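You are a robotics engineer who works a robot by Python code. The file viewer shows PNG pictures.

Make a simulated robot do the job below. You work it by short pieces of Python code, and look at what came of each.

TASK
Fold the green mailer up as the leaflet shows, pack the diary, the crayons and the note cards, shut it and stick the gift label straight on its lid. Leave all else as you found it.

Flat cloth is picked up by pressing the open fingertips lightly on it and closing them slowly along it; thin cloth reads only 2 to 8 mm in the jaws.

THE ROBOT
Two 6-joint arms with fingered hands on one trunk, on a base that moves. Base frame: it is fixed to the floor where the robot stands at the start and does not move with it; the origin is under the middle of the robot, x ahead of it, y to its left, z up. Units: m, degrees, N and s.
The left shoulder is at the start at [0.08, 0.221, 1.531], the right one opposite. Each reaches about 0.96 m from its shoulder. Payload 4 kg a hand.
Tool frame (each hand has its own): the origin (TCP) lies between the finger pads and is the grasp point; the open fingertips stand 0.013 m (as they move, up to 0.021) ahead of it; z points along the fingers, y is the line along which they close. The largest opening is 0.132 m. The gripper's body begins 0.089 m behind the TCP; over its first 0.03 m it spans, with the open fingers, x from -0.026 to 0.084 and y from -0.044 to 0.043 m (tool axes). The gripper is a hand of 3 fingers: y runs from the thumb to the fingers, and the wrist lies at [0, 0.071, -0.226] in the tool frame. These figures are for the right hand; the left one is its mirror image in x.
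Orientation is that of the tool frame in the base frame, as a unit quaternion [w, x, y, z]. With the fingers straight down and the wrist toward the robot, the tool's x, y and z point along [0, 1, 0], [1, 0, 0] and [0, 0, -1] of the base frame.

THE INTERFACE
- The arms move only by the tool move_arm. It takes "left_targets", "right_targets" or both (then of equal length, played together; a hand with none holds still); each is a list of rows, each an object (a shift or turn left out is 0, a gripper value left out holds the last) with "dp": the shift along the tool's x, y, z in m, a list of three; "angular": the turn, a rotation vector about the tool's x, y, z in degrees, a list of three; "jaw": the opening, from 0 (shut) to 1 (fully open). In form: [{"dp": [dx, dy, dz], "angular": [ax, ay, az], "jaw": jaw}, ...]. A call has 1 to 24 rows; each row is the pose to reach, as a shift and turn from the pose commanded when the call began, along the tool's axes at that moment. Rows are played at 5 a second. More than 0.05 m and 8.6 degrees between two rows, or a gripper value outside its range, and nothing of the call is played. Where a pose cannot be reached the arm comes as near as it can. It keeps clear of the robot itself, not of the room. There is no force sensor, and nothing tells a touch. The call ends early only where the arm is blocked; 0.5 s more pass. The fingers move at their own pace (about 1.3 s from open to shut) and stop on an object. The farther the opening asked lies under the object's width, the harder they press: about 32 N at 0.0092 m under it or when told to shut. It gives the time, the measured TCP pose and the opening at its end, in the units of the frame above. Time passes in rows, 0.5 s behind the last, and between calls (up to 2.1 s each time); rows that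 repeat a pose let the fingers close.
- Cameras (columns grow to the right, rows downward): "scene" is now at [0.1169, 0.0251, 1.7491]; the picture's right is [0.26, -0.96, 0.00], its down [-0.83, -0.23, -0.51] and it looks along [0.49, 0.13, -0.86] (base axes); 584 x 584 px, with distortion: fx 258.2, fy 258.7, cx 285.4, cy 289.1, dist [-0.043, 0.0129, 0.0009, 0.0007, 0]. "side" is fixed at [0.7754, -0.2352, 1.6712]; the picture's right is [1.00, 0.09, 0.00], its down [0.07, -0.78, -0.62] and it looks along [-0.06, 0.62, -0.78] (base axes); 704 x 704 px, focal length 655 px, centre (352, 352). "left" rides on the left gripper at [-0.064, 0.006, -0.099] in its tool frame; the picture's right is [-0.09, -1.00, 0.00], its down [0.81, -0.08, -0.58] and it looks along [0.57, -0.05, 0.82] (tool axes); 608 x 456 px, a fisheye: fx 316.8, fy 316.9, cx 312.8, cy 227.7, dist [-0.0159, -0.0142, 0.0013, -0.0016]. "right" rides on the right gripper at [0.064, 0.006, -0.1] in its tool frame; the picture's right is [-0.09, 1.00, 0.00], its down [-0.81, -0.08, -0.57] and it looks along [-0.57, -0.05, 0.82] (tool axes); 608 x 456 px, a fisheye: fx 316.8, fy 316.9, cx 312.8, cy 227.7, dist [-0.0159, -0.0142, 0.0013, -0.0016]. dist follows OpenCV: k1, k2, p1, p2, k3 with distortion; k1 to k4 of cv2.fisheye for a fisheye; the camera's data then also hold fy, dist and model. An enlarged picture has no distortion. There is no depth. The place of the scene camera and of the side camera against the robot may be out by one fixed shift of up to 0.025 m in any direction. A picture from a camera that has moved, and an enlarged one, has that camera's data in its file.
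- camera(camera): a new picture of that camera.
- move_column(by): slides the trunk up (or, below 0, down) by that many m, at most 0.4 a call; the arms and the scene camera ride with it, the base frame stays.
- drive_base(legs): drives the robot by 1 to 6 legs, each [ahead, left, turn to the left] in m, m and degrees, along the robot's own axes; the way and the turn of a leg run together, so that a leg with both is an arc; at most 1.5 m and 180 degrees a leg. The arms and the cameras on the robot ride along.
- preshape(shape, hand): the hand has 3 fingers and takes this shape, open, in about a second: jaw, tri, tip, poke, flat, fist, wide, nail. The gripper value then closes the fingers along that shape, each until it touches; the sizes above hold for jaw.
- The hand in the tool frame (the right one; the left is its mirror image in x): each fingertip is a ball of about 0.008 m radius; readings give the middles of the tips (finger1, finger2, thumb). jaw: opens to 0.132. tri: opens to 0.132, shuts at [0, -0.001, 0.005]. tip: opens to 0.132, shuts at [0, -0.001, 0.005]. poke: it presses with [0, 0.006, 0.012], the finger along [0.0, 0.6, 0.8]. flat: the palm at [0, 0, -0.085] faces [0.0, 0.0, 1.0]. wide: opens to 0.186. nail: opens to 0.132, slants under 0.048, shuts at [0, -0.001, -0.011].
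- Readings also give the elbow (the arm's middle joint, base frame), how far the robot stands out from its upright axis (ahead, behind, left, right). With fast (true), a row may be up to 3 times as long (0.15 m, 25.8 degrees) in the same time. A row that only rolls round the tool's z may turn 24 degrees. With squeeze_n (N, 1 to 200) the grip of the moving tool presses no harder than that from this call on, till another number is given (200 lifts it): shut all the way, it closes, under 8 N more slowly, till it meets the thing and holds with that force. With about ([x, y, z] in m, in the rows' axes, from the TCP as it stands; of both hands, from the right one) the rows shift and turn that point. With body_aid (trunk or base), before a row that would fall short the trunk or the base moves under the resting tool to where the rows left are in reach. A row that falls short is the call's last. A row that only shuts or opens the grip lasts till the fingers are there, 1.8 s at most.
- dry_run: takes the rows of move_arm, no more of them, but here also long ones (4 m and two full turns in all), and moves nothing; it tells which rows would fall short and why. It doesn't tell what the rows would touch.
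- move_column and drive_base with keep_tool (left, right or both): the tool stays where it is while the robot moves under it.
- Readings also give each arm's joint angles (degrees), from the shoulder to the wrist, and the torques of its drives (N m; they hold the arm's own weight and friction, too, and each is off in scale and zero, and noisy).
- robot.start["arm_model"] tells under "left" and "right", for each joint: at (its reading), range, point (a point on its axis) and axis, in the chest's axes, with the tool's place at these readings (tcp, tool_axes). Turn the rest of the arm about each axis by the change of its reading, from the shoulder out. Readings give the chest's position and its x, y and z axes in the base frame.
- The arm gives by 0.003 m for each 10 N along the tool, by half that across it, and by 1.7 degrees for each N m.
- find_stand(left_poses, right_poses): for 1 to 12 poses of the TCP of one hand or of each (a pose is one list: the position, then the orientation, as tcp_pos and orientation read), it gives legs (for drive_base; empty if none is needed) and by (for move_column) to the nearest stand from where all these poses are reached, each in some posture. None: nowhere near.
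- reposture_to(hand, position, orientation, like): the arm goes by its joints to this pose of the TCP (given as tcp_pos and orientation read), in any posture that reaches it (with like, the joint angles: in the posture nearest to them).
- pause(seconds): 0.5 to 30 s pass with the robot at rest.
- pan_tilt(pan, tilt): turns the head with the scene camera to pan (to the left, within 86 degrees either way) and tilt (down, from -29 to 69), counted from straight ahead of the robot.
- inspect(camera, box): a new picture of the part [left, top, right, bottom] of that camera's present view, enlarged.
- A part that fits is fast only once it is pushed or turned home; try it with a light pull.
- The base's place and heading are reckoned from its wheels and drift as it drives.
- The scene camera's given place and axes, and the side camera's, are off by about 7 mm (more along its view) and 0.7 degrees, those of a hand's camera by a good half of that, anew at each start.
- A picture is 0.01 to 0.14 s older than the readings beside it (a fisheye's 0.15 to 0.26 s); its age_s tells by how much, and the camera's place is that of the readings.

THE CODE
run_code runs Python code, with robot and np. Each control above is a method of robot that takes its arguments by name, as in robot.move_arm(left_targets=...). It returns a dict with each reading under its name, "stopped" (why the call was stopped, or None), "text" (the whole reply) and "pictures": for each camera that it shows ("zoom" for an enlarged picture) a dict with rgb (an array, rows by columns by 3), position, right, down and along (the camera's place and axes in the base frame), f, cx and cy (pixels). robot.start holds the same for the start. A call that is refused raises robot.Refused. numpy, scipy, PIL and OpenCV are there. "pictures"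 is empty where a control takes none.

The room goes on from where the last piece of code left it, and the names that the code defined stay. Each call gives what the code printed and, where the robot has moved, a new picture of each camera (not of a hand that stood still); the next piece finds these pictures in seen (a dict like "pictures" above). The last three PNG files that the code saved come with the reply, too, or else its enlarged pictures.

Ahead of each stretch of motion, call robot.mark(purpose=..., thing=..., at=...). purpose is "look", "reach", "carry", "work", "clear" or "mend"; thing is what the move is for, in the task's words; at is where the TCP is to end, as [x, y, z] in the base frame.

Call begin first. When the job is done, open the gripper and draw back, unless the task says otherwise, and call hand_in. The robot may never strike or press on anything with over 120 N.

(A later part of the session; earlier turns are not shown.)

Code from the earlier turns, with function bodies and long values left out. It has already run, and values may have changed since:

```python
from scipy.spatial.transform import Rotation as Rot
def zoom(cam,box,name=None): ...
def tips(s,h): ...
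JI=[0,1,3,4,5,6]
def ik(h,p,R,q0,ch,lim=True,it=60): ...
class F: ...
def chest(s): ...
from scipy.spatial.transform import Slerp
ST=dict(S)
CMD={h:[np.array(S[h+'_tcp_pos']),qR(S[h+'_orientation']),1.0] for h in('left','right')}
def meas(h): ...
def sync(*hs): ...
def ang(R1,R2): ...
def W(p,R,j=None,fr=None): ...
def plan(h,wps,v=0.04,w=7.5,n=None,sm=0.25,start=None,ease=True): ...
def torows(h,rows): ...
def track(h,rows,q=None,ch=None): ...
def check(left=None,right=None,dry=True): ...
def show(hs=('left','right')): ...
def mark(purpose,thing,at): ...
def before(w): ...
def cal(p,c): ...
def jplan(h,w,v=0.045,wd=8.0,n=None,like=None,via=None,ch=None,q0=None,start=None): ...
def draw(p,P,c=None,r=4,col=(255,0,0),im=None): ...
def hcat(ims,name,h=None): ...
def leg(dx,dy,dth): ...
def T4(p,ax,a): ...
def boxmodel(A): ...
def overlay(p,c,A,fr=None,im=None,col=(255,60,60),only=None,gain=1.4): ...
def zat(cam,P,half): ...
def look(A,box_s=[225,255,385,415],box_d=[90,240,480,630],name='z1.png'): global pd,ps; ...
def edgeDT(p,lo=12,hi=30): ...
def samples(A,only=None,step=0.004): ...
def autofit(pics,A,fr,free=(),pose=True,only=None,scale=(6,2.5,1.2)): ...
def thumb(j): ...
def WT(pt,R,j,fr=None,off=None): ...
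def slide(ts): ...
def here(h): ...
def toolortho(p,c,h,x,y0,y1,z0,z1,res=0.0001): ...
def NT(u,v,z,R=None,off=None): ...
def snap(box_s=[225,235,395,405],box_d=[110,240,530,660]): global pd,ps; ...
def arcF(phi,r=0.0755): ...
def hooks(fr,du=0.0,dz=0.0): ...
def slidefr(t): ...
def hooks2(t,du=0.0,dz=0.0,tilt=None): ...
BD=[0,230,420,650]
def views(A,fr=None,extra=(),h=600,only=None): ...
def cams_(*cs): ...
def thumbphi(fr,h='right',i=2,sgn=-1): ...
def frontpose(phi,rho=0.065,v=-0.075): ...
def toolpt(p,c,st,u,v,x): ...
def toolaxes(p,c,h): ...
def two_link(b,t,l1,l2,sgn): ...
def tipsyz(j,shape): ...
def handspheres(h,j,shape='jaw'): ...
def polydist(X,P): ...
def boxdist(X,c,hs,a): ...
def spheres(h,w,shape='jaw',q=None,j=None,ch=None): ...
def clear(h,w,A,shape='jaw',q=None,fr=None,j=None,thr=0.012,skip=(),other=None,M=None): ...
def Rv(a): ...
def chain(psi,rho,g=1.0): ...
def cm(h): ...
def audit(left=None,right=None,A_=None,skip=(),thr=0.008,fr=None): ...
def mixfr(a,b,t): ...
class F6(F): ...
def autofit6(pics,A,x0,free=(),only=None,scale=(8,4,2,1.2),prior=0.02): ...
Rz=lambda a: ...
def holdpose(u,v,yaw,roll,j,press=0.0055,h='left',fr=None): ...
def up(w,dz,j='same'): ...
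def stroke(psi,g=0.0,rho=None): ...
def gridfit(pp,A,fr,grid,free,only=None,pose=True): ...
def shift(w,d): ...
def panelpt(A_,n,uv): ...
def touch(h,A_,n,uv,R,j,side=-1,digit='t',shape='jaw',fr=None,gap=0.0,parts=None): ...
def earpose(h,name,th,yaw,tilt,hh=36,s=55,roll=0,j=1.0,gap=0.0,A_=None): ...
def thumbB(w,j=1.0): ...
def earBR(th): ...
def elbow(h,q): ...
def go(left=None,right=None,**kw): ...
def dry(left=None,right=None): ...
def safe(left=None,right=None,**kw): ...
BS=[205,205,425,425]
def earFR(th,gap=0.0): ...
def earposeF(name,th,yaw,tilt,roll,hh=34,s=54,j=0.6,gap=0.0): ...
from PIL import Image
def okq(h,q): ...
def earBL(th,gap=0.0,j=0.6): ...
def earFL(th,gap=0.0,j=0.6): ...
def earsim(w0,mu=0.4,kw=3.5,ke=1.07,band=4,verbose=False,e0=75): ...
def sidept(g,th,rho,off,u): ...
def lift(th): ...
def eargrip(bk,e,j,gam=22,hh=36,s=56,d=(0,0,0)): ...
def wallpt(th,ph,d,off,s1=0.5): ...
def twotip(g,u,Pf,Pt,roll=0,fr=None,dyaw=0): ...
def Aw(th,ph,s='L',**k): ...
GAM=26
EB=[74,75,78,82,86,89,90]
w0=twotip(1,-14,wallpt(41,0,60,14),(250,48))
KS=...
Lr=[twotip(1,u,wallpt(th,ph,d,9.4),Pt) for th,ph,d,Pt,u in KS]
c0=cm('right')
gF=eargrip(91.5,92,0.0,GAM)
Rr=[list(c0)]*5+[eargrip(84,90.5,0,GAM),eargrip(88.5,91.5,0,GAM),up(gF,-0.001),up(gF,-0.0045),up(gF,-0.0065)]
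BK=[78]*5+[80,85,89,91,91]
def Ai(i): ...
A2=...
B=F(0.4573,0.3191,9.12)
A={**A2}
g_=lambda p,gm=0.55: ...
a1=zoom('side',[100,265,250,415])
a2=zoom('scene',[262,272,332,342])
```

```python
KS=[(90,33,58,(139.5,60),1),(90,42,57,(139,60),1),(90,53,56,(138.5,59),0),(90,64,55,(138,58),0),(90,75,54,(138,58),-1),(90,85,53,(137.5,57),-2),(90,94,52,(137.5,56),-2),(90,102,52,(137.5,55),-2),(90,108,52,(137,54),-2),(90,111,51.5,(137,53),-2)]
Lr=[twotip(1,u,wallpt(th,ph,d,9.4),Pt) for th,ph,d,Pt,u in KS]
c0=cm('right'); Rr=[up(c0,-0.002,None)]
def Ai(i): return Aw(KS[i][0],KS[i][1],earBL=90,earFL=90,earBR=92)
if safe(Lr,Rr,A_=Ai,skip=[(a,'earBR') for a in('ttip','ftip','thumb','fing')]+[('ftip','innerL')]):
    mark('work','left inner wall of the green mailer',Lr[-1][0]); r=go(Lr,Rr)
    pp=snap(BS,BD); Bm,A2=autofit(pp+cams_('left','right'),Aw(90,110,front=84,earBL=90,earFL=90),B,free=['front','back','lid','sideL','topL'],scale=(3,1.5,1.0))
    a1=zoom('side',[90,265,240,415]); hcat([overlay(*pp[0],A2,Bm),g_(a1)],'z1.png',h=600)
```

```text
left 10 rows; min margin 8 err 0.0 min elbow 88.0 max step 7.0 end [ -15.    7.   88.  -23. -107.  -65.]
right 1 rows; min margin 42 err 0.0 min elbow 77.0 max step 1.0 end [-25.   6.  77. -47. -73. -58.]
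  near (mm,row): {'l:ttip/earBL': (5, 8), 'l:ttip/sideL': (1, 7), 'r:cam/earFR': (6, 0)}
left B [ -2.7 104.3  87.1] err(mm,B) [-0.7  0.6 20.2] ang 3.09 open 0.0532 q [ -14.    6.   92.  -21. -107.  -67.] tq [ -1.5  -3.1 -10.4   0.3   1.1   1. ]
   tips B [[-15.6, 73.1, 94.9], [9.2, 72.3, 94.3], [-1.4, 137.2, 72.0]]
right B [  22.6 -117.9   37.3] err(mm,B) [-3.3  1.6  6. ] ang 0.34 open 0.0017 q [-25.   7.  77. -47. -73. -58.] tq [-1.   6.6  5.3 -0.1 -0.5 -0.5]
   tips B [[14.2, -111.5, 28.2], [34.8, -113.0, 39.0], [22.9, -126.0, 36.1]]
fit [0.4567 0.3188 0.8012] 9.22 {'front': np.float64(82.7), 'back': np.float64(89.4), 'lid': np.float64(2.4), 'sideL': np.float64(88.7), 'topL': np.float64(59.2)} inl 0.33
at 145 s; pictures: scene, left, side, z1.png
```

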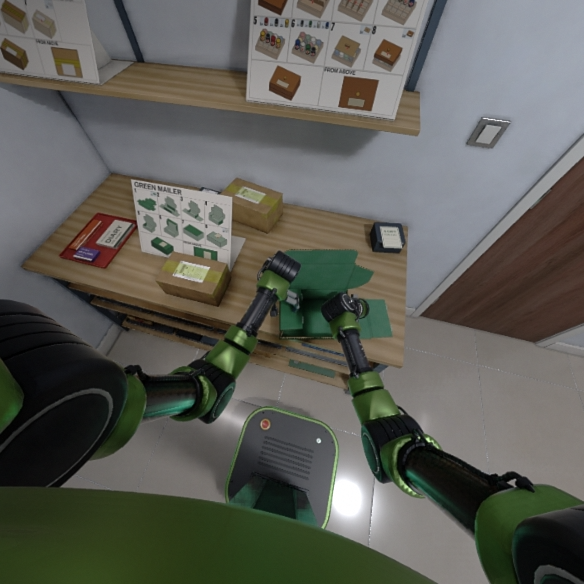

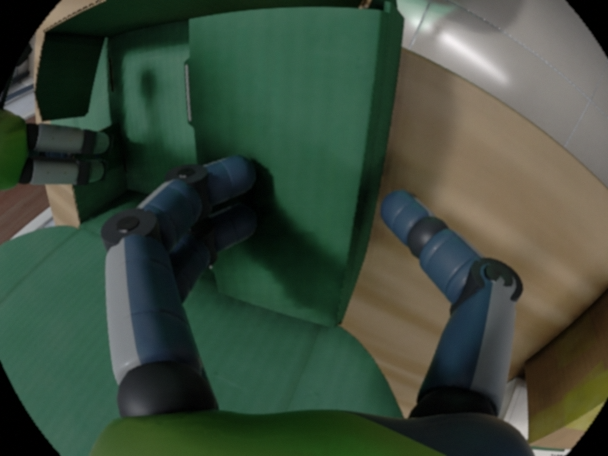

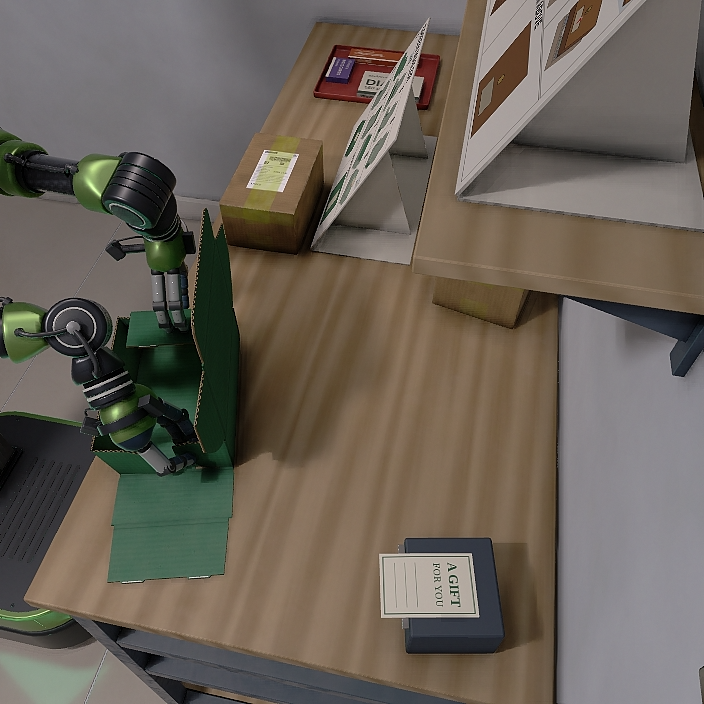

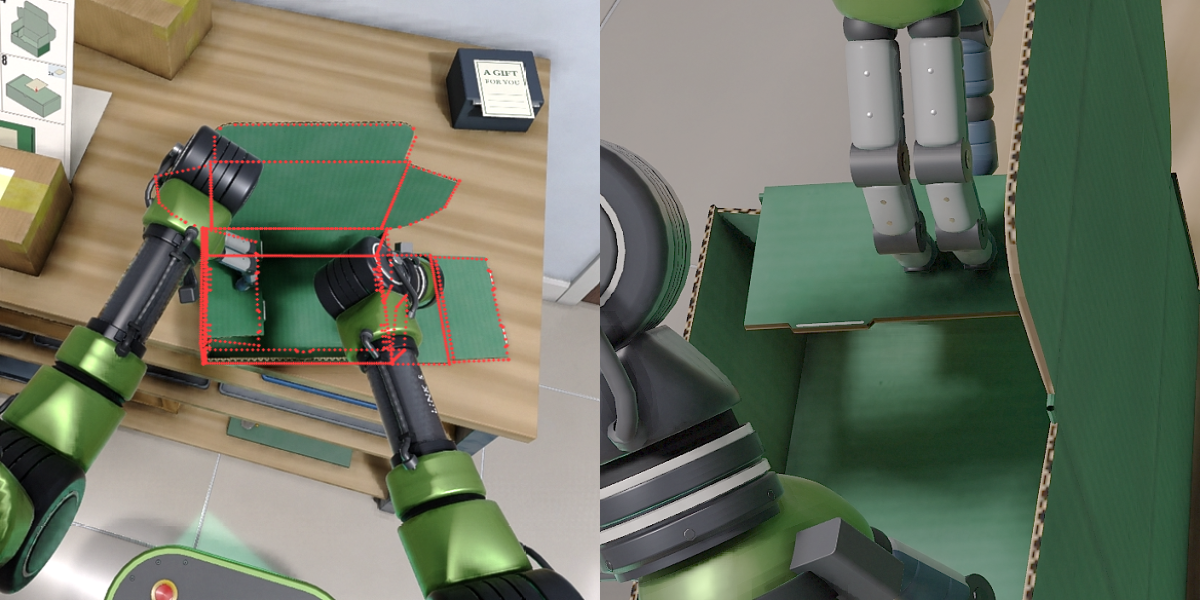

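```python
a1=zoom('left',[270,0,430,120]); a2=zoom('scene',[268,296,318,346]); a3=zoom('side',[100,295,170,365]); a4=zoom('left',[200,250,400,400])
hcat([g_(a1),g_(a2)],'z1.png',h=560); hcat([g_(a3),g_(a4)],'z2.png',h=560)
Image.fromarray(g_(robot.camera(camera='right')['pictures']['right'])).save('z3.png'); print(r['text'][:900])
```

```text
time_s: 144.8
left_tcp_pos: [0.4381, 0.4217, 0.8883]
left_orientation: [0.153, 0.985, 0.072, 0.018]
left_opening: 0.0532
left_shape: jaw
left_fingertips: [[-0.0125, 0.0323, 0.002], [0.0123, 0.0325, 0.003], [0.0007, -0.0359, 0.0044]]
left_joint angles: [-13.5, 6.1, 0.0, 91.9, -21.0, -107.2, -66.7]
left_joint torques: [-1.48, -3.09, 1.21, -10.39, 0.27, 1.06, 1.01]
left_elbow: [0.1153, 0.5388, 1.1129]
right_tcp_pos: [0.4983, 0.2063, 0.8385]
right_orientation: [0.239, -0.068, 0.968, 0.017]
right_opening: 0.0017
right_shape: jaw
right_fingertips: [[0.0118, 0.0062, 0.0041], [-0.0115, 0.0051, 0.0041], [0.0002, -0.0081, 0.0013]]
right_joint angles: [-25.4, 6.6, 0.0, 76.8, -47.0, -72.7, -57.9]
right_joint torques: [-0.96, 6.55, -0.77, 5.34, -0.07, -0.5, -0.5]
right_elbow: [0.0733, 0.1501, 1.1154]
left joints allow a turn about the tool's z of: [100.0, -10.0]
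right joints allow a turn about the to
at 145 s; pictures: z1.png, z2.png, z3.png
```

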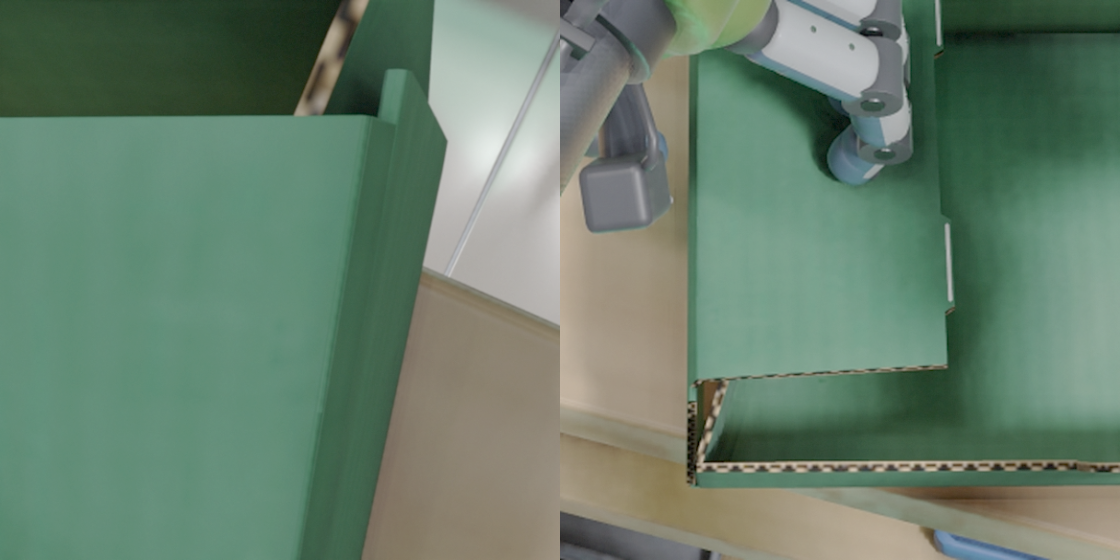

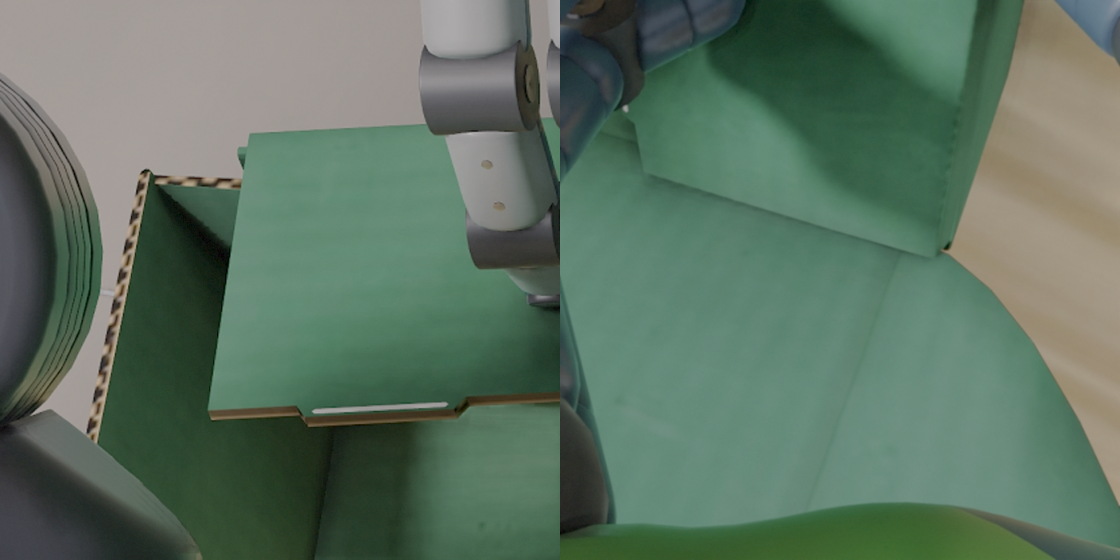

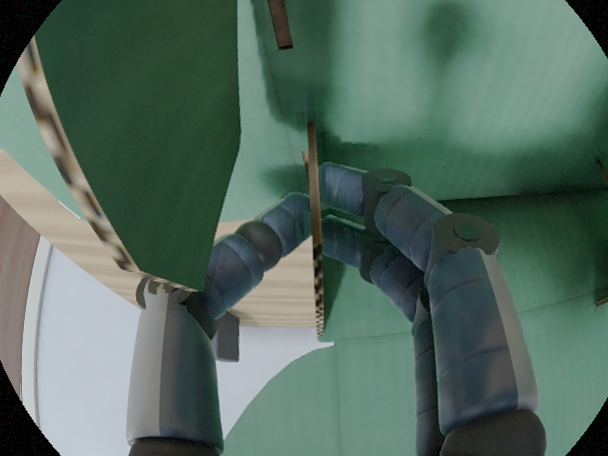

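```python
B=F(0.4570,0.3190,9.17); A={**A,'back':89.5,'lid':2.5,'front':73,'earBL':90,'earBR':92,'earFL':107,'sideL':90,'topL':42,'innerL':42}
def hand3(Pf,Pt,zh,fr=None):
    Pf=np.array(Pf,float); Pt=np.array(Pt,float); D=Pf-Pt; L=np.linalg.norm(D); y=D/L; j=float(np.clip((L-17.2)/131.5,0,1))
    z=np.array(zh,float); z=z-y*(z@y); z/=np.linalg.norm(z); R=np.c_[np.cross(y,z),y,z]; tt,ft=tipsyz(j,'jaw')
    return W(Pf/1000-R@np.array([0,*ft]),R,j,fr)
def onwall(g,th,ph,d,u,Pt,zh,gap=0.0):
    """fingertips on the inner wall (the nearer one touching), thumb tip at Pt"""
    b=np.radians(th+ph); n=np.array([0,g*np.sin(b),-np.cos(b)]); off=9.4+gap
    for i in range(3):
        v,z=wallpt(th,ph,d,off); w=hand3((u,g*v,z),Pt,zh); off=9.4+gap+12*abs((B.R.T@w[1][:,0])@n)
    return w
zh=(0,-0.35,-1)
KK=[(78,53,-3,(-3,140,60),73),(64,55,-4,(-30,143,61),73),(56,55,-6,(-70,144,61),73),(54,55,-8,(-104,142,60),73),(54,55,-8,(-117,127,58),73),(54,55,-8,(-117,106,56),73),(54,55,-8,(-94,104,55),88),(85,53,-8,(-93.5,104,55),88),(118,51,-8,(-93.5,104,53),88)]
q=np.array(ST['left_joint angles']); oth=spheres('right',cm('right'),'jaw',np.array(ST['right_joint angles'])); pw=cm('left')
for ph,d,u,Pt,fw in KK:
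    w=onwall(1,90,ph,d,u,Pt,zh); q,er=ik('left',w[0],w[1],q,chest(ST),lim=False)
    print(ph,Pt,round(w[2],2),round(ang(w[1],pw[1])),q[JI].round(),elbow('left',q).round(3),okq('left',q),clear('left',w,Aw(90,ph,front=fw,earFL=95),q=q,other=oth,thr=0.008)); pw=w
```

```text
78 (-3, 140, 60) 0.48 17 [  -6.    2.   95.   -8. -101.  -71.] [ 0.128  0.214 -0.372] True {'ttip/sideL': 4, 'ftip/innerL': 0}
64 (-30, 143, 61) 0.55 19 [  -2.   -2.  100.    2. -104.  -56.] [ 0.102  0.218 -0.375] True {'ttip/sideL': 7, 'ftip/innerL': 0}
56 (-70, 144, 61) 0.69 22 [  -2.   -6.  104.    8. -109.  -33.] [ 0.074  0.219 -0.376] True {'ftip/innerL': 0}
54 (-104, 142, 60) 0.85 13 [  -4.   -8.  107.   12. -112.  -18.] [ 0.061  0.22  -0.376] False {'ftip/innerL': 0}
54 (-117, 127, 58) 0.89 9 [  -6.  -10.  108.   16. -110.   -7.] [ 0.048  0.222 -0.375] False {'ttip/front': 8, 'ttip/earFL': 8, 'ftip/innerL': 0}
54 (-117, 106, 56) 0.86 10 [  -8.  -13.  110.   19. -103.    3.] [ 0.031  0.225 -0.374] True {'ttip/front': 8, 'ftip/innerL': 0}
54 (-94, 104, 55) 0.73 7 [ -7. -15. 110.  18. -96.  -2.] [ 0.02   0.226 -0.372] True {'ttip/front': 1, 'thumb/front': 8, 'ftip/innerL': 0}
85 (-93.5, 104, 55) 0.64 16 [  -8.   -4.  101.   16. -112.   -5.] [ 0.085  0.218 -0.376] False {'ttip/front': 0, 'thumb/front': 5, 'ftip/innerL': 0}
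118 (-93.5, 104, 53) 0.59 14 [  -9.    4.   89.   16. -122.   -2.] [ 0.143  0.208 -0.37 ] False {'ttip/front': 0, 'thumb/front': 2, 'thumb/earFL': 6, 'ftip/innerL': 0}
at 145 s; pictures: none, as the robot has not moved
```

```python
for ph,d,u,Pt in[(54,55,-8,(-104,142,56)),(110,44,-12,(-93.5,104,44)),(118,42,-15,(-93.5,106,40)),(118,42,-35,(-93.5,110,40))]:
    for zv in(-0.9,-0.6,-0.35,0,0.3):
        w=onwall(1,90,ph,d,u,Pt,(0,zv,-1)); q,er=ik('left',w[0],w[1],[-8,-4,0,101,16,-112,-5],chest(ST),lim=False)
        print(ph,u,zv,round(w[2],2),round(ang(w[1],cm('left')[1])),q[JI].round(),clear('left',w,Aw(90,ph,front=88 if ph>60 else 73,earFL=95),q=q,other=oth,thr=0.006))
```

```text
54 -8 -0.9 0.86 57 [   5.   -3.   97.   21. -116.  -37.] {'ftip/innerL': 0}
54 -8 -0.6 0.86 56 [   1.   -6.  102.   17. -113.  -29.] {'ftip/innerL': 0}
54 -8 -0.35 0.87 57 [  -4.   -9.  107.   12. -110.  -19.] {'ftip/innerL': 0}
54 -8 0 0.87 63 [ -16.  -12.  111.    0. -107.    2.] {'ftip/innerL': 0}
54 -8 0.3 0.88 74 [ -30.   -9.  107.  -12. -109.   25.] {'ftip/innerL': 0}
110 -12 -0.9 0.6 66 [   3.   -1.   89.   27. -113.  -25.] {'ttip/front': 0, 'thumb/front': 3, 'thumb/earFL': 5, 'thumb/sideL': 6, 'ftip/innerL': 0}
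110 -12 -0.6 0.59 66 [  -2.   -3.   94.   22. -112.  -15.] {'ttip/front': 0, 'thumb/front': 4, 'ftip/innerL': 0}
110 -12 -0.35 0.59 66 [  -8.   -4.   98.   16. -112.   -3.] {'ttip/front': 0, 'thumb/front': 5, 'ftip/innerL': 0}
110 -12 0 0.58 70 [ -20.   -2.   98.    5. -114.   16.] {'ttip/front': 0, 'ftip/innerL': 0}
110 -12 0.3 0.57 78 [ -29.    3.   90.   -4. -119.   32.] {'ttip/front': 0, 'ftip/innerL': 0, 'wrist/other': -17}
118 -15 -0.9 0.57 65 [   3.   -0.   88.   27. -113.  -26.] {'ttip/front': 0, 'thumb/front': 3, 'thumb/earFL': 4, 'ftip/innerL': 0}
118 -15 -0.6 0.57 65 [  -2.   -3.   94.   22. -112.  -16.] {'ttip/front': 0, 'thumb/front': 4, 'ftip/innerL': 0}
118 -15 -0.35 0.57 65 [  -8.   -4.   97.   16. -111.   -5.] {'ttip/front': 0, 'thumb/front': 6, 'ftip/innerL': 0}
118 -15 0 0.56 70 [ -20.   -2.   98.    5. -113.   15.] {'ttip/front': 1, 'ftip/innerL': 0}
118 -15 0.3 0.55 77 [ -29.    3.   90.   -4. -117.   32.] {'ttip/front': 1, 'ftip/innerL': 0, 'wrist/other': -17}
118 -35 -0.9 0.46 57 [   1.   -2.   91.   21. -112.  -33.] {'ttip/front': 0, 'thumb/front': 3, 'ttip/earFL': 6, 'thumb/earFL': 4, 'thumb/sideL': 5, 'ftip/innerL': 0}
118 -35 -0.6 0.46 56 [  -3.   -4.   96.   17. -110.  -25.] {'ttip/front': 0, 'thumb/front': 5, 'thumb/earFL': 5, 'ftip/innerL': 0}
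118 -35 -0.35 0.45 57 [  -8.   -6.  100.   12. -109.  -14.] {'ttip/front': 0, 'ftip/innerL': 0}
118 -35 0 0.44 61 [ -20.   -7.  102.    1. -109.    5.] {'ttip/front': 1, 'ftip/innerL': 0}
118 -35 0.3 0.43 69 [ -31.   -3.   96.   -8. -113.   24.] {'ttip/front': 1, 'ftip/innerL': 0, 'wrist/other': 3}
at 145 s; pictures: none, as the robot has not moved
```

```python
KK=[(88,53,-3,(-3,139,60),73),(72,54,-4,(-10,141,60),73),(63,55,-7,(-24,143,58),73),(58,55,-11,(-42,144,56),73),(56,55,-15,(-62,144,53),73),(55,55,-19,(-84,144,50),73),(55,55,-23,(-104,140,48),73),(55,55,-25,(-114,127,47),73),(55,55,-25,(-114,112,46),73),(55,55,-25,(-107,106,46),73),(55,55,-25,(-99,106,46),81),(56,55,-25,(-94,106,46),87),(57,55,-25,(-92.5,106,46),89)]
Lr=[onwall(1,90,ph,d,u,Pt,zh) for ph,d,u,Pt,fw in KK]
Lr=[plan('left',[Lr[0]],n=2,ease=False)[0]]+Lr; KK=KK[:1]+KK
def Ai(i): return Aw(90,KK[i][0],front=KK[i][4],earFL=95)
skL=[('ftip','innerL')]
if safe(Lr,None,A_=Ai,skip=skL):
    mark('mend','front wall of the green mailer',Lr[-1][0]); r=go(Lr,None); show(['right'])
    pp=snap(BS,BD); Bm,A2=autofit(pp+cams_('left','right'),Aw(90,57,front=86,earFL=90),B,free=['front','back','sideL','topL'],scale=(3,1.5,1.0))
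    a1=zoom('side',[90,265,240,415]); hcat([overlay(*pp[0],A2,Bm),g_(a1)],'z1.png',h=600)
```

```text
left 14 rows; min margin 10 err 0.0 min elbow 91.0 max step 10.0 end [ -5. -18. 109.  18. -87. -15.]
  near (mm,row): {'l:ttip/earBL': (7, 0), 'l:ttip/sideL': (2, 0), 'l:fing/innerL': (2, 0), 'l:ttip/front': (0, 11), 'l:thumb/front': (5, 10), 'l:thumb/earFL': (8, 10)}
  STEP too long left 0.013246289453573663 11.150585917125648
at 145 s; pictures: none, as the robot has not moved
```

```python
def resample(h,wps,tags=None,v=0.03,w=8.2,start=None):
    """insert rows where a step is too long; returns rows and the index of the waypoint each belongs to"""
    pv=list(start or CMD[h]); rows=[]; idx=[]
    for i,b in enumerate(wps):
        n=int(np.ceil(max(np.linalg.norm(b[0]-pv[0])/v,ang(pv[1],b[1])/w,1e-6)))
        sl=Slerp([0,1],Rot.from_matrix([pv[1],b[1]])); jb=pv[2] if b[2] is None else b[2]
        for k in range(1,n+1):
            t=k/n; rows.append([pv[0]+(b[0]-pv[0])*t,sl(t).as_matrix(),None if b[2] is None else pv[2]+(jb-pv[2])*t]); idx.append(i)
        pv=[b[0],b[1],jb]
    return rows,idx
KK=KK[1:]; wp=[onwall(1,90,ph,d,u,Pt,zh) for ph,d,u,Pt,fw in KK]
La=plan('left',wp[:7],v=0.02,w=8.0,sm=0.2,ease=False); Lb,ix=resample('left',wp[7:],start=wp[6]); Lr=La+Lb
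ph_=list(np.interp(np.arange(len(La)),[0,2,4,7],[95,72,60,55]))+[KK[7+i][0] for i in ix]; fw_=[73]*len(La)+[KK[7+i][4] for i in ix]
if safe(Lr,None,A_=lambda i:Aw(90,ph_[i],front=fw_[i],earFL=95),skip=skL):
    mark('mend','front wall of the green mailer',Lr[-1][0]); r=go(Lr,None); show(['right'])
    pp=snap(BS,BD); Bm,A2=autofit(pp+cams_('left','right'),Aw(90,57,front=86,earFL=90),B,free=['front','back','sideL','topL'],scale=(3,1.5,1.0))
    a1=zoom('side',[90,265,240,415]); hcat([overlay(*pp[0],A2,Bm),g_(a1)],'z1.png',h=600)
```

```text
left 15 rows; min margin 10 err 0.0 min elbow 92.0 max step 9.0 end [ -5. -18. 109.  18. -87. -15.]
  near (mm,row): {'l:ttip/earBL': (7, 0), 'l:ttip/sideL': (3, 0), 'l:ttip/front': (0, 12), 'l:thumb/front': (5, 11), 'l:thumb/earFL': (8, 11)}
left B [-63.2  98.7  87.2] err(mm,B) [-2.2  1.3 -0.5] ang 0.15 open 0.0893 q [ -5. -19. 110.  18. -86. -16.] tq [2.2 2.6 8.6 0.4 0.  0.1]
   tips B [[-33.1, 74.6, 126.3], [-19.8, 93.8, 119.7], [-94.3, 107.3, 44.7]]
right B [  25.2 -116.9   36.3] err(mm,B) [-0.9  2.5  5. ] ang 0.4 open 0.0017 q [-26.   6.  78. -47. -73. -58.] tq [-1.2  7.   4.3  0.2 -0.  -0.4]
   tips B [[16.8, -110.5, 27.2], [37.4, -112.1, 38.1], [25.5, -125.0, 35.0]]
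fit [0.4613 0.3223 0.8012] 7.08 {'front': np.float64(82.0), 'back': np.float64(89.0), 'sideL': np.float64(89.1), 'topL': np.float64(29.4)} inl 0.36
at 150 s; pictures: scene, left, side, z1.png
```

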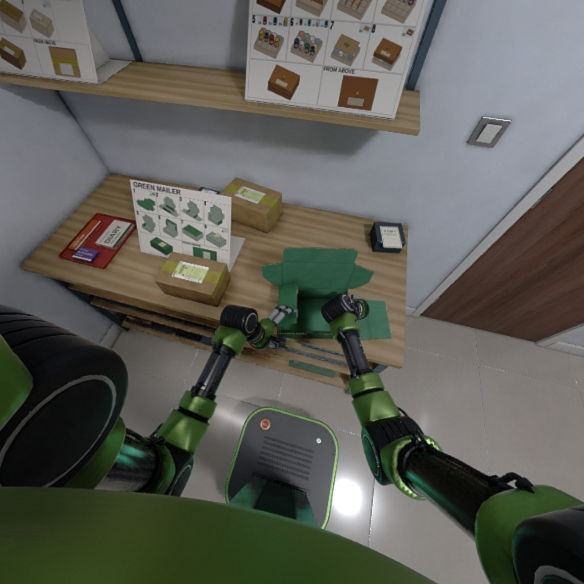

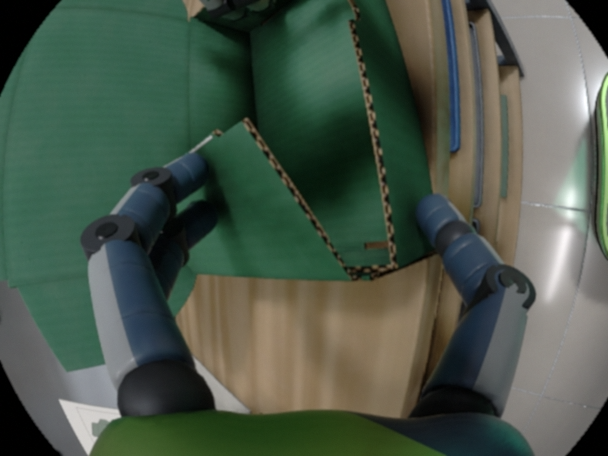

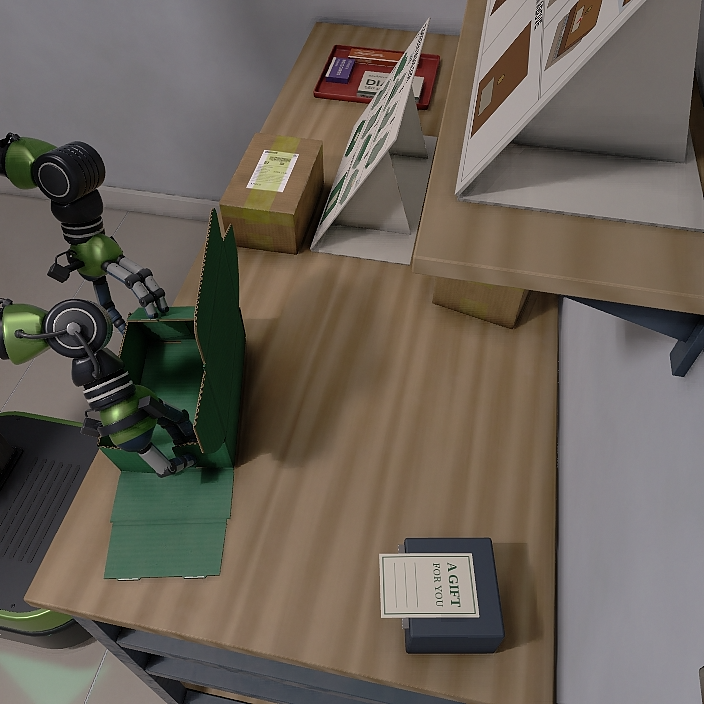

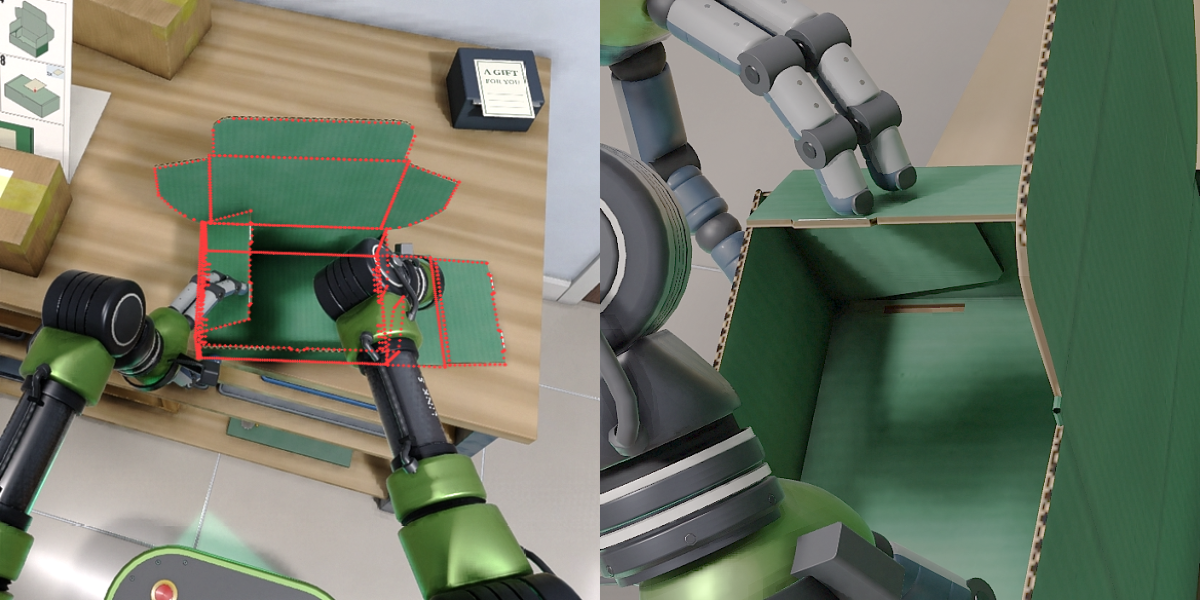

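```python
B=F(0.4613,0.3223,7.08); A={**A,'front':83,'back':89,'earFL':90}
print((B.inv(tips(ST,'left'))*1000).round(1))
KK=[(62,55,-27,(-96,104,46)),(71,54,-27,(-95,104,45)),(82,52,-27,(-94,104,44)),(93,50,-27,(-93.5,104,43)),(104,48,-27,(-93.5,104,42)),(113,47,-27,(-93.5,104,41)),(119,46,-27,(-93.5,104,40)),(122,46,-27,(-93.5,104,40))]
Lr=[onwall(1,90,ph,d,u,Pt,zh) for ph,d,u,Pt in KK]
if safe(Lr,None,A_=lambda i:Aw(90,KK[i][0],front=87),skip=skL):
    mark('work','left inner wall of the green mailer',Lr[-1][0]); r=go(Lr,None); show(['right'])
    pp=snap(BS,BD); Bm,A2=autofit(pp+cams_('left','right'),Aw(88,122,front=86,earFL=90),B,free=['front','back','sideL','topL'],scale=(3,1.5,1.0))
    a1=zoom('side',[90,265,240,415]); hcat([overlay(*pp[0],A2,Bm),g_(a1)],'z1.png',h=600)
```

```text
[[ -40.5   70.6  126.3]
 [ -27.9   90.3  119.7]
 [-102.8  101.1   44.7]]
left 8 rows; min margin 2 err 0.0 min elbow 96.0 max step 5.0 end [  -8.   -2.   96.   13. -113.  -11.]
  near (mm,row): {'l:ttip/front': (0, 2), 'l:thumb/front': (5, 5)}
left B [-61.2  90.2  58.9] err(mm,B) [-0.4  0.4 -0.9] ang 0.19 open 0.0651 q [  -8.   -3.   96.   13. -112.  -12.] tq [ 1.6  6.8  7.2  0.2 -0.5  0.2]
   tips B [[-33.5, 62.1, 74.6], [-19.8, 81.3, 66.8], [-94.6, 104.8, 39.6]]
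right B [  24.8 -118.8   36.2] err(mm,B) [-1.   2.4  4.9] ang 0.4 open 0.0017 q [-26.   6.  78. -47. -73. -58.] tq [-0.7  6.7  4.2  0.2  0.1 -0.3]
   tips B [[16.1, -112.7, 27.1], [36.8, -113.5, 38.0], [25.3, -126.8, 34.9]]
fit [0.4621 0.3226 0.8012] 6.51 {'front': np.float64(84.1), 'back': np.float64(89.0), 'sideL': np.float64(87.2), 'topL': np.float64(58.5)} inl 0.32
at 152 s; pictures: scene, left, side, z1.png
```

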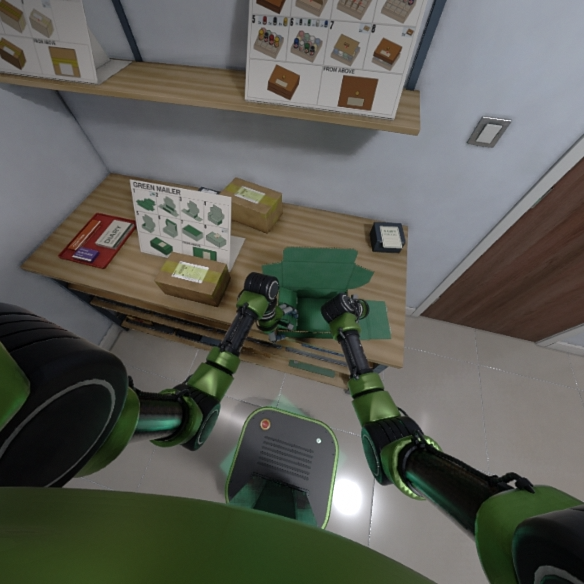

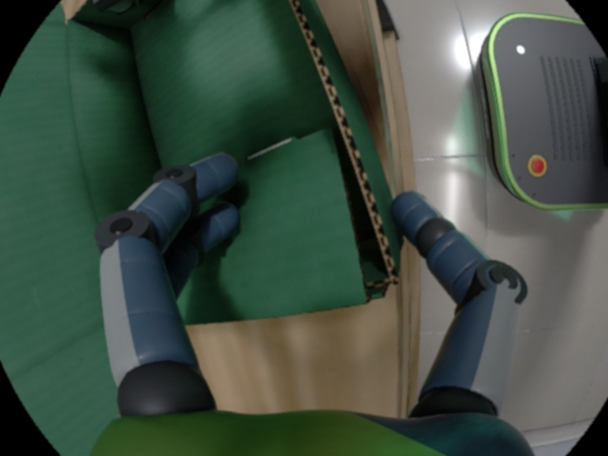

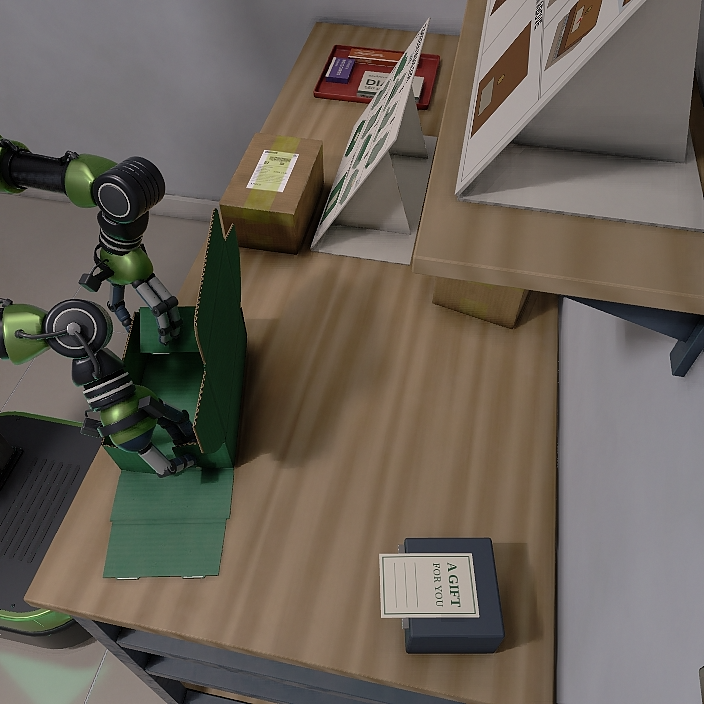

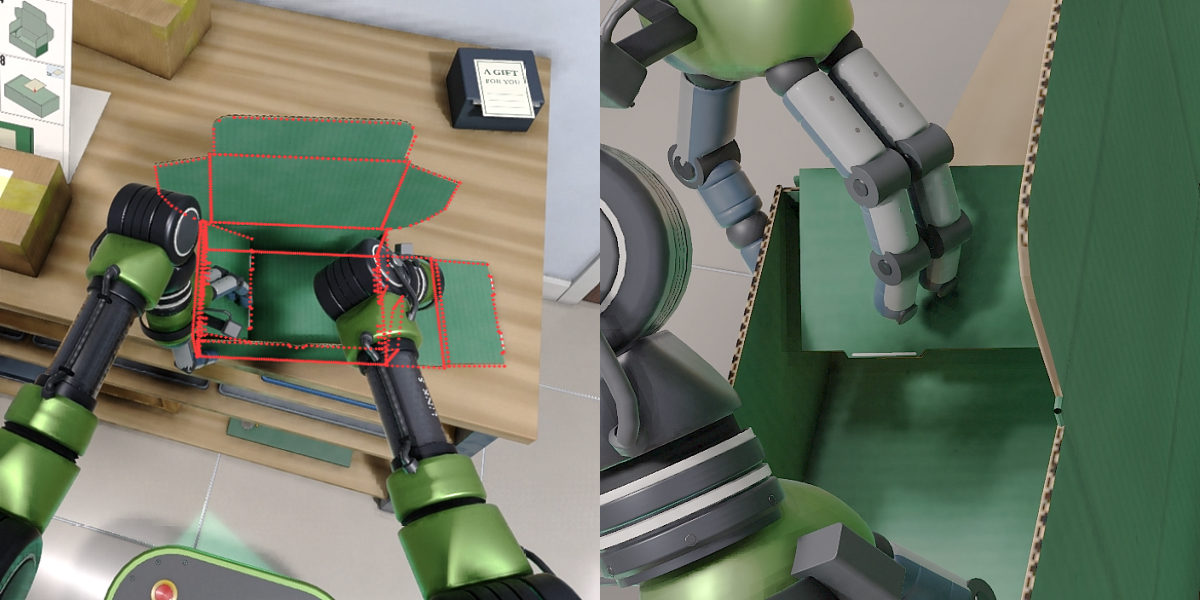

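```python
B=F(0.4621,0.3226,6.51); A={**A,'front':84,'back':89}
KK=[(122,46,-27,(-100,112,39),-0.35),(122,46,-27,(-102,128,39),-0.35),(122,46,-27,(-97,141,39),-0.35),(122,46,-26,(-84,146,39),-0.33),(122,46,-25,(-68,145,39),-0.3),(122,46,-24,(-52,143,39),-0.3),(123,46,-23,(-37,141,39),-0.3),(126,46,-22,(-23,139,39),-0.3),(134,46,-21,(-21,138,38),-0.3),(144,46,-20,(-20,137.5,34),-0.3),(154,46,-20,(-20,137,30),-0.3),(163,46,-20,(-20,137,28),-0.3),(169,46,-20,(-20,136.6,27),-0.3),(172,46,-20,(-20,136.4,27),-0.3)]
wp=[onwall(1,90,ph,d,u,Pt,(0,zv,-1)) for ph,d,u,Pt,zv in KK]
La=plan('left',wp[:8],v=0.02,w=8.0,sm=0.15,ease=False); Lb,ix=resample('left',wp[8:],start=wp[7]); Lr=La+Lb
ph_=[122]*len(La)+[KK[8+i][0] for i in ix]
print([round(w[2],2) for w in Lr],[(B.inv(r[0]+r[1]@thumb(r[2]))*1000).round().tolist() for r in La])
okk=safe(Lr,None,A_=lambda i:Aw(90,ph_[i],front=83),skip=skL); print(okk)
```

```text
[0.58, 0.63, 0.63, 0.56, 0.49, 0.44, 0.4, 0.37, 0.33, 0.28, 0.23, 0.18, 0.14, 0.12] [[-101.0, 120.0, 40.0], [-99.0, 135.0, 40.0], [-89.0, 144.0, 40.0], [-73.0, 145.0, 40.0], [-57.0, 144.0, 40.0], [-44.0, 142.0, 40.0], [-33.0, 141.0, 40.0], [-23.0, 139.0, 40.0]]
left 14 rows; min margin -4 err 0.0 min elbow 84.0 max step 8.0 end [ -15.    6.   84.  -27. -103.  -66.]
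  near (mm,row): {'l:ttip/front': (5, 0), 'l:thumb/front': (7, 0), 'l:ttip/earFL': (3, 12), 'l:thumb/earFL': (7, 0), 'l:ttip/sideL': (0, 12)}
  LIMIT left
False
at 152 s; pictures: none, as the robot has not moved
```

```python
KK=[(122,45,-28,(-99,112,34),-0.35),(122,44,-30,(-101,127,28),-0.3),(122,43,-32,(-96,140,25),-0.25),(122,43,-33,(-84,145,25),-0.22),(122,43,-33,(-69,144,27),-0.22),(122,44,-32,(-55,142,30),-0.25),(123,45,-31,(-42,140,33),-0.3),(126,45,-30,(-31,139,35),-0.3),(134,46,-28,(-28,138,35),-0.3),(144,46,-26,(-26,137.5,32),-0.3),(154,46,-25,(-25,137,29),-0.3),(163,46,-24,(-24,137,27),-0.3),(169,46,-24,(-24,136.6,27),-0.3),(172,46,-24,(-24,136.4,27),-0.3)]
wp=[onwall(1,90,ph,d,u,Pt,(0,zv,-1)) for ph,d,u,Pt,zv in KK]
La=plan('left',wp[:8],v=0.02,w=8.0,sm=0.15,ease=False); Lb,ix=resample('left',wp[8:],start=wp[7]); Lr=La+Lb
ph_=[122]*len(La)+[KK[8+i][0] for i in ix]
print([round(q[5]) for q,e in track('left',Lr)],[(B.inv(r[0]+r[1]@thumb(r[2]))*1000).round().tolist() for r in La])
if safe(Lr,None,A_=lambda i:Aw(90,ph_[i],front=83),skip=skL):
    mark('work','left inner wall of the green mailer',Lr[-1][0]); r=go(Lr,None); show(['right'])
    pp=snap(BS,BD); Bm,A2=autofit(pp+cams_('left','right'),Aw(90,172,front=86,earFL=90),B,free=['front','back','sideL','topL'],scale=(3,1.5,1.0))
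    a1=zoom('side',[90,265,240,415]); hcat([overlay(*pp[0],A2,Bm),g_(a1)],'z1.png',h=600)
```

```text
[-111, -110, -108, -106, -105, -103, -102, -100, -102, -102, -102, -102, -103, -103] [[-100.0, 120.0, 32.0], [-99.0, 134.0, 27.0], [-90.0, 143.0, 26.0], [-77.0, 145.0, 27.0], [-63.0, 143.0, 29.0], [-51.0, 142.0, 32.0], [-41.0, 140.0, 34.0], [-31.0, 139.0, 36.0]]
left 14 rows; min margin 4 err 0.0 min elbow 84.0 max step 8.0 end [ -15.    5.   84.  -27. -103.  -65.]
  near (mm,row): {'l:ttip/front': (5, 0), 'l:ttip/earFL': (3, 12), 'l:ttip/sideL': (0, 12)}
left B [-24.5 116.5  39.4] err(mm,B) [-0.5 -3.8  4.4] ang 1.32 open 0.0546 q [ -15.    5.   85.  -26. -103.  -66.] tq [ 5.1  4.6  1.6 -1.6 -0.1  1. ]
   tips B [[-36.4, 68.0, 45.8], [-12.9, 65.1, 44.7], [-24.5, 135.5, 31.7]]
right B [  24.7 -121.5   36.7] err(mm,B) [-1.5 -0.4  5.4] ang 0.7 open 0.0018 q [-26.   6.  77. -47. -73. -58.] tq [-0.9  5.6  4.7  0.1 -0.4 -0.5]
   tips B [[16.0, -115.4, 27.6], [36.6, -116.1, 38.5], [25.3, -129.6, 35.4]]
fit [0.4632 0.3217 0.8012] 6.69 {'front': np.float64(82.0), 'back': np.float64(89.3), 'sideL': np.float64(87.4), 'topL': np.float64(89.0)} inl 0.35
at 158 s; pictures: scene, left, side, z1.png
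```

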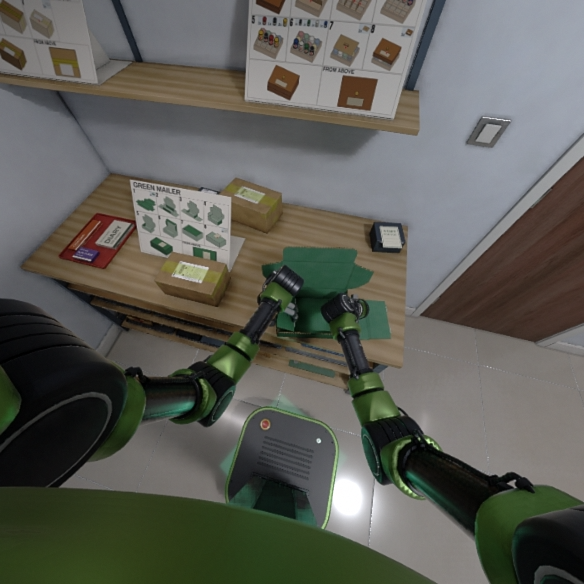

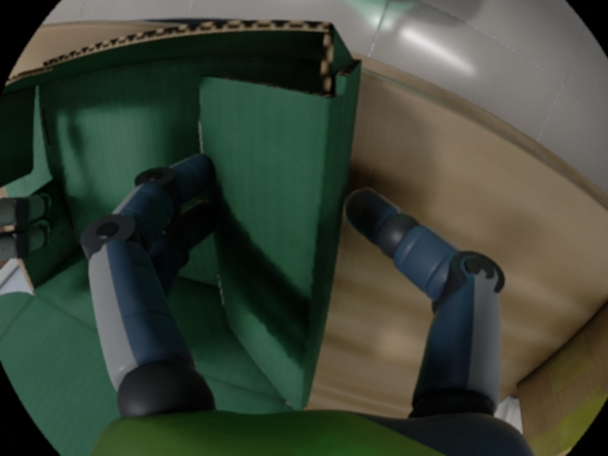

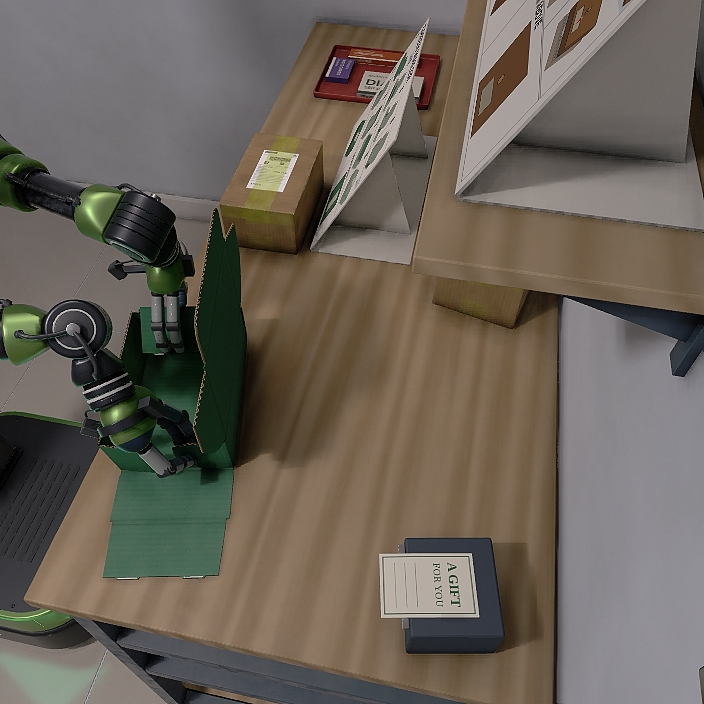

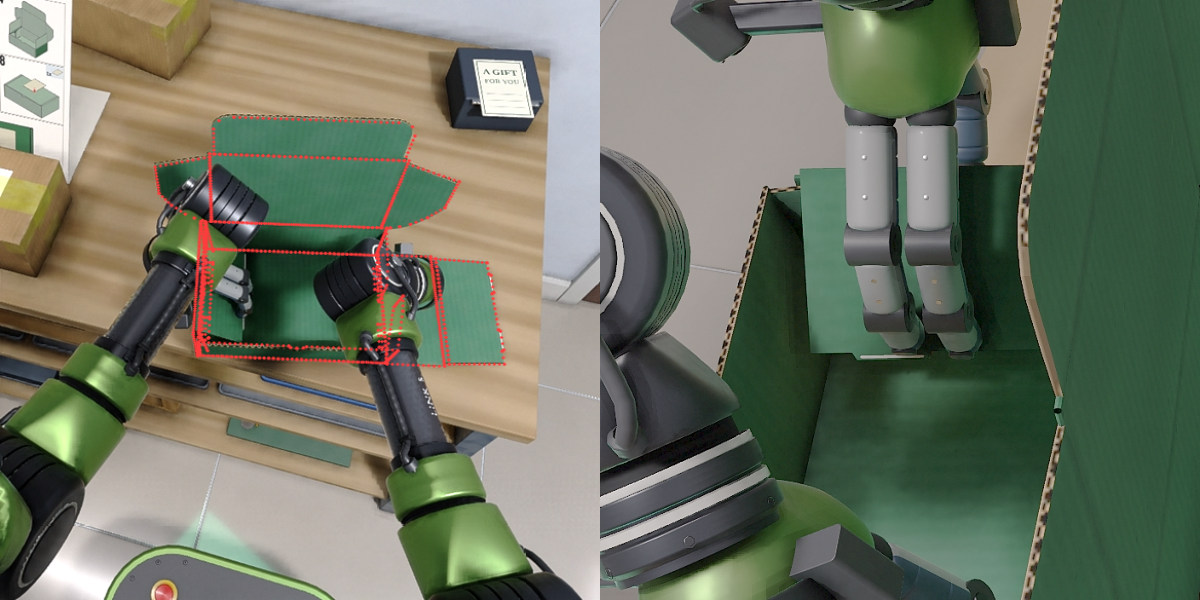

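```python
a1=zoom('left',[285,5,385,125]); a2=zoom('left',[200,280,350,430]); a3=zoom('side',[115,290,175,365])
hcat([g_(a1),g_(a2),g_(a3)],'z1.png',h=520); print(ST['left_fingertips'],ST['left_opening'],cm('left')[2])
pl=cams_('left')[0][0]
zl=zoom('left',[170,0,400,230])
for s1 in (0.5,0.66):
    pass
Bm,A2=autofit([(zl,'left'),(a2,'left')]+pp,{**A,'sideL':88,'topL':70,'innerL':68,'front':82,'earFL':93},F(0.4632,0.3217,6.69),free=['front','sideL','topL','innerL','earFL'],scale=(4,2,1.0))
Image.fromarray(overlay(zl,'left',A2,Bm,gain=2.0)).save('z2.png')
```

```text
[[-0.0114, 0.0489, 0.0035], [0.0121, 0.0513, 0.0051], [-0.0001, -0.0201, 0.0037]] 0.0546 0.12351402133065172
fit [0.4635 0.3215 0.8012] 6.41 {'front': np.float64(81.5), 'sideL': np.float64(87.4), 'topL': np.float64(48.1), 'innerL': np.float64(81.2), 'earFL': np.float64(96.3)} inl 0.27
at 161 s; pictures: z1.png, z2.png
```

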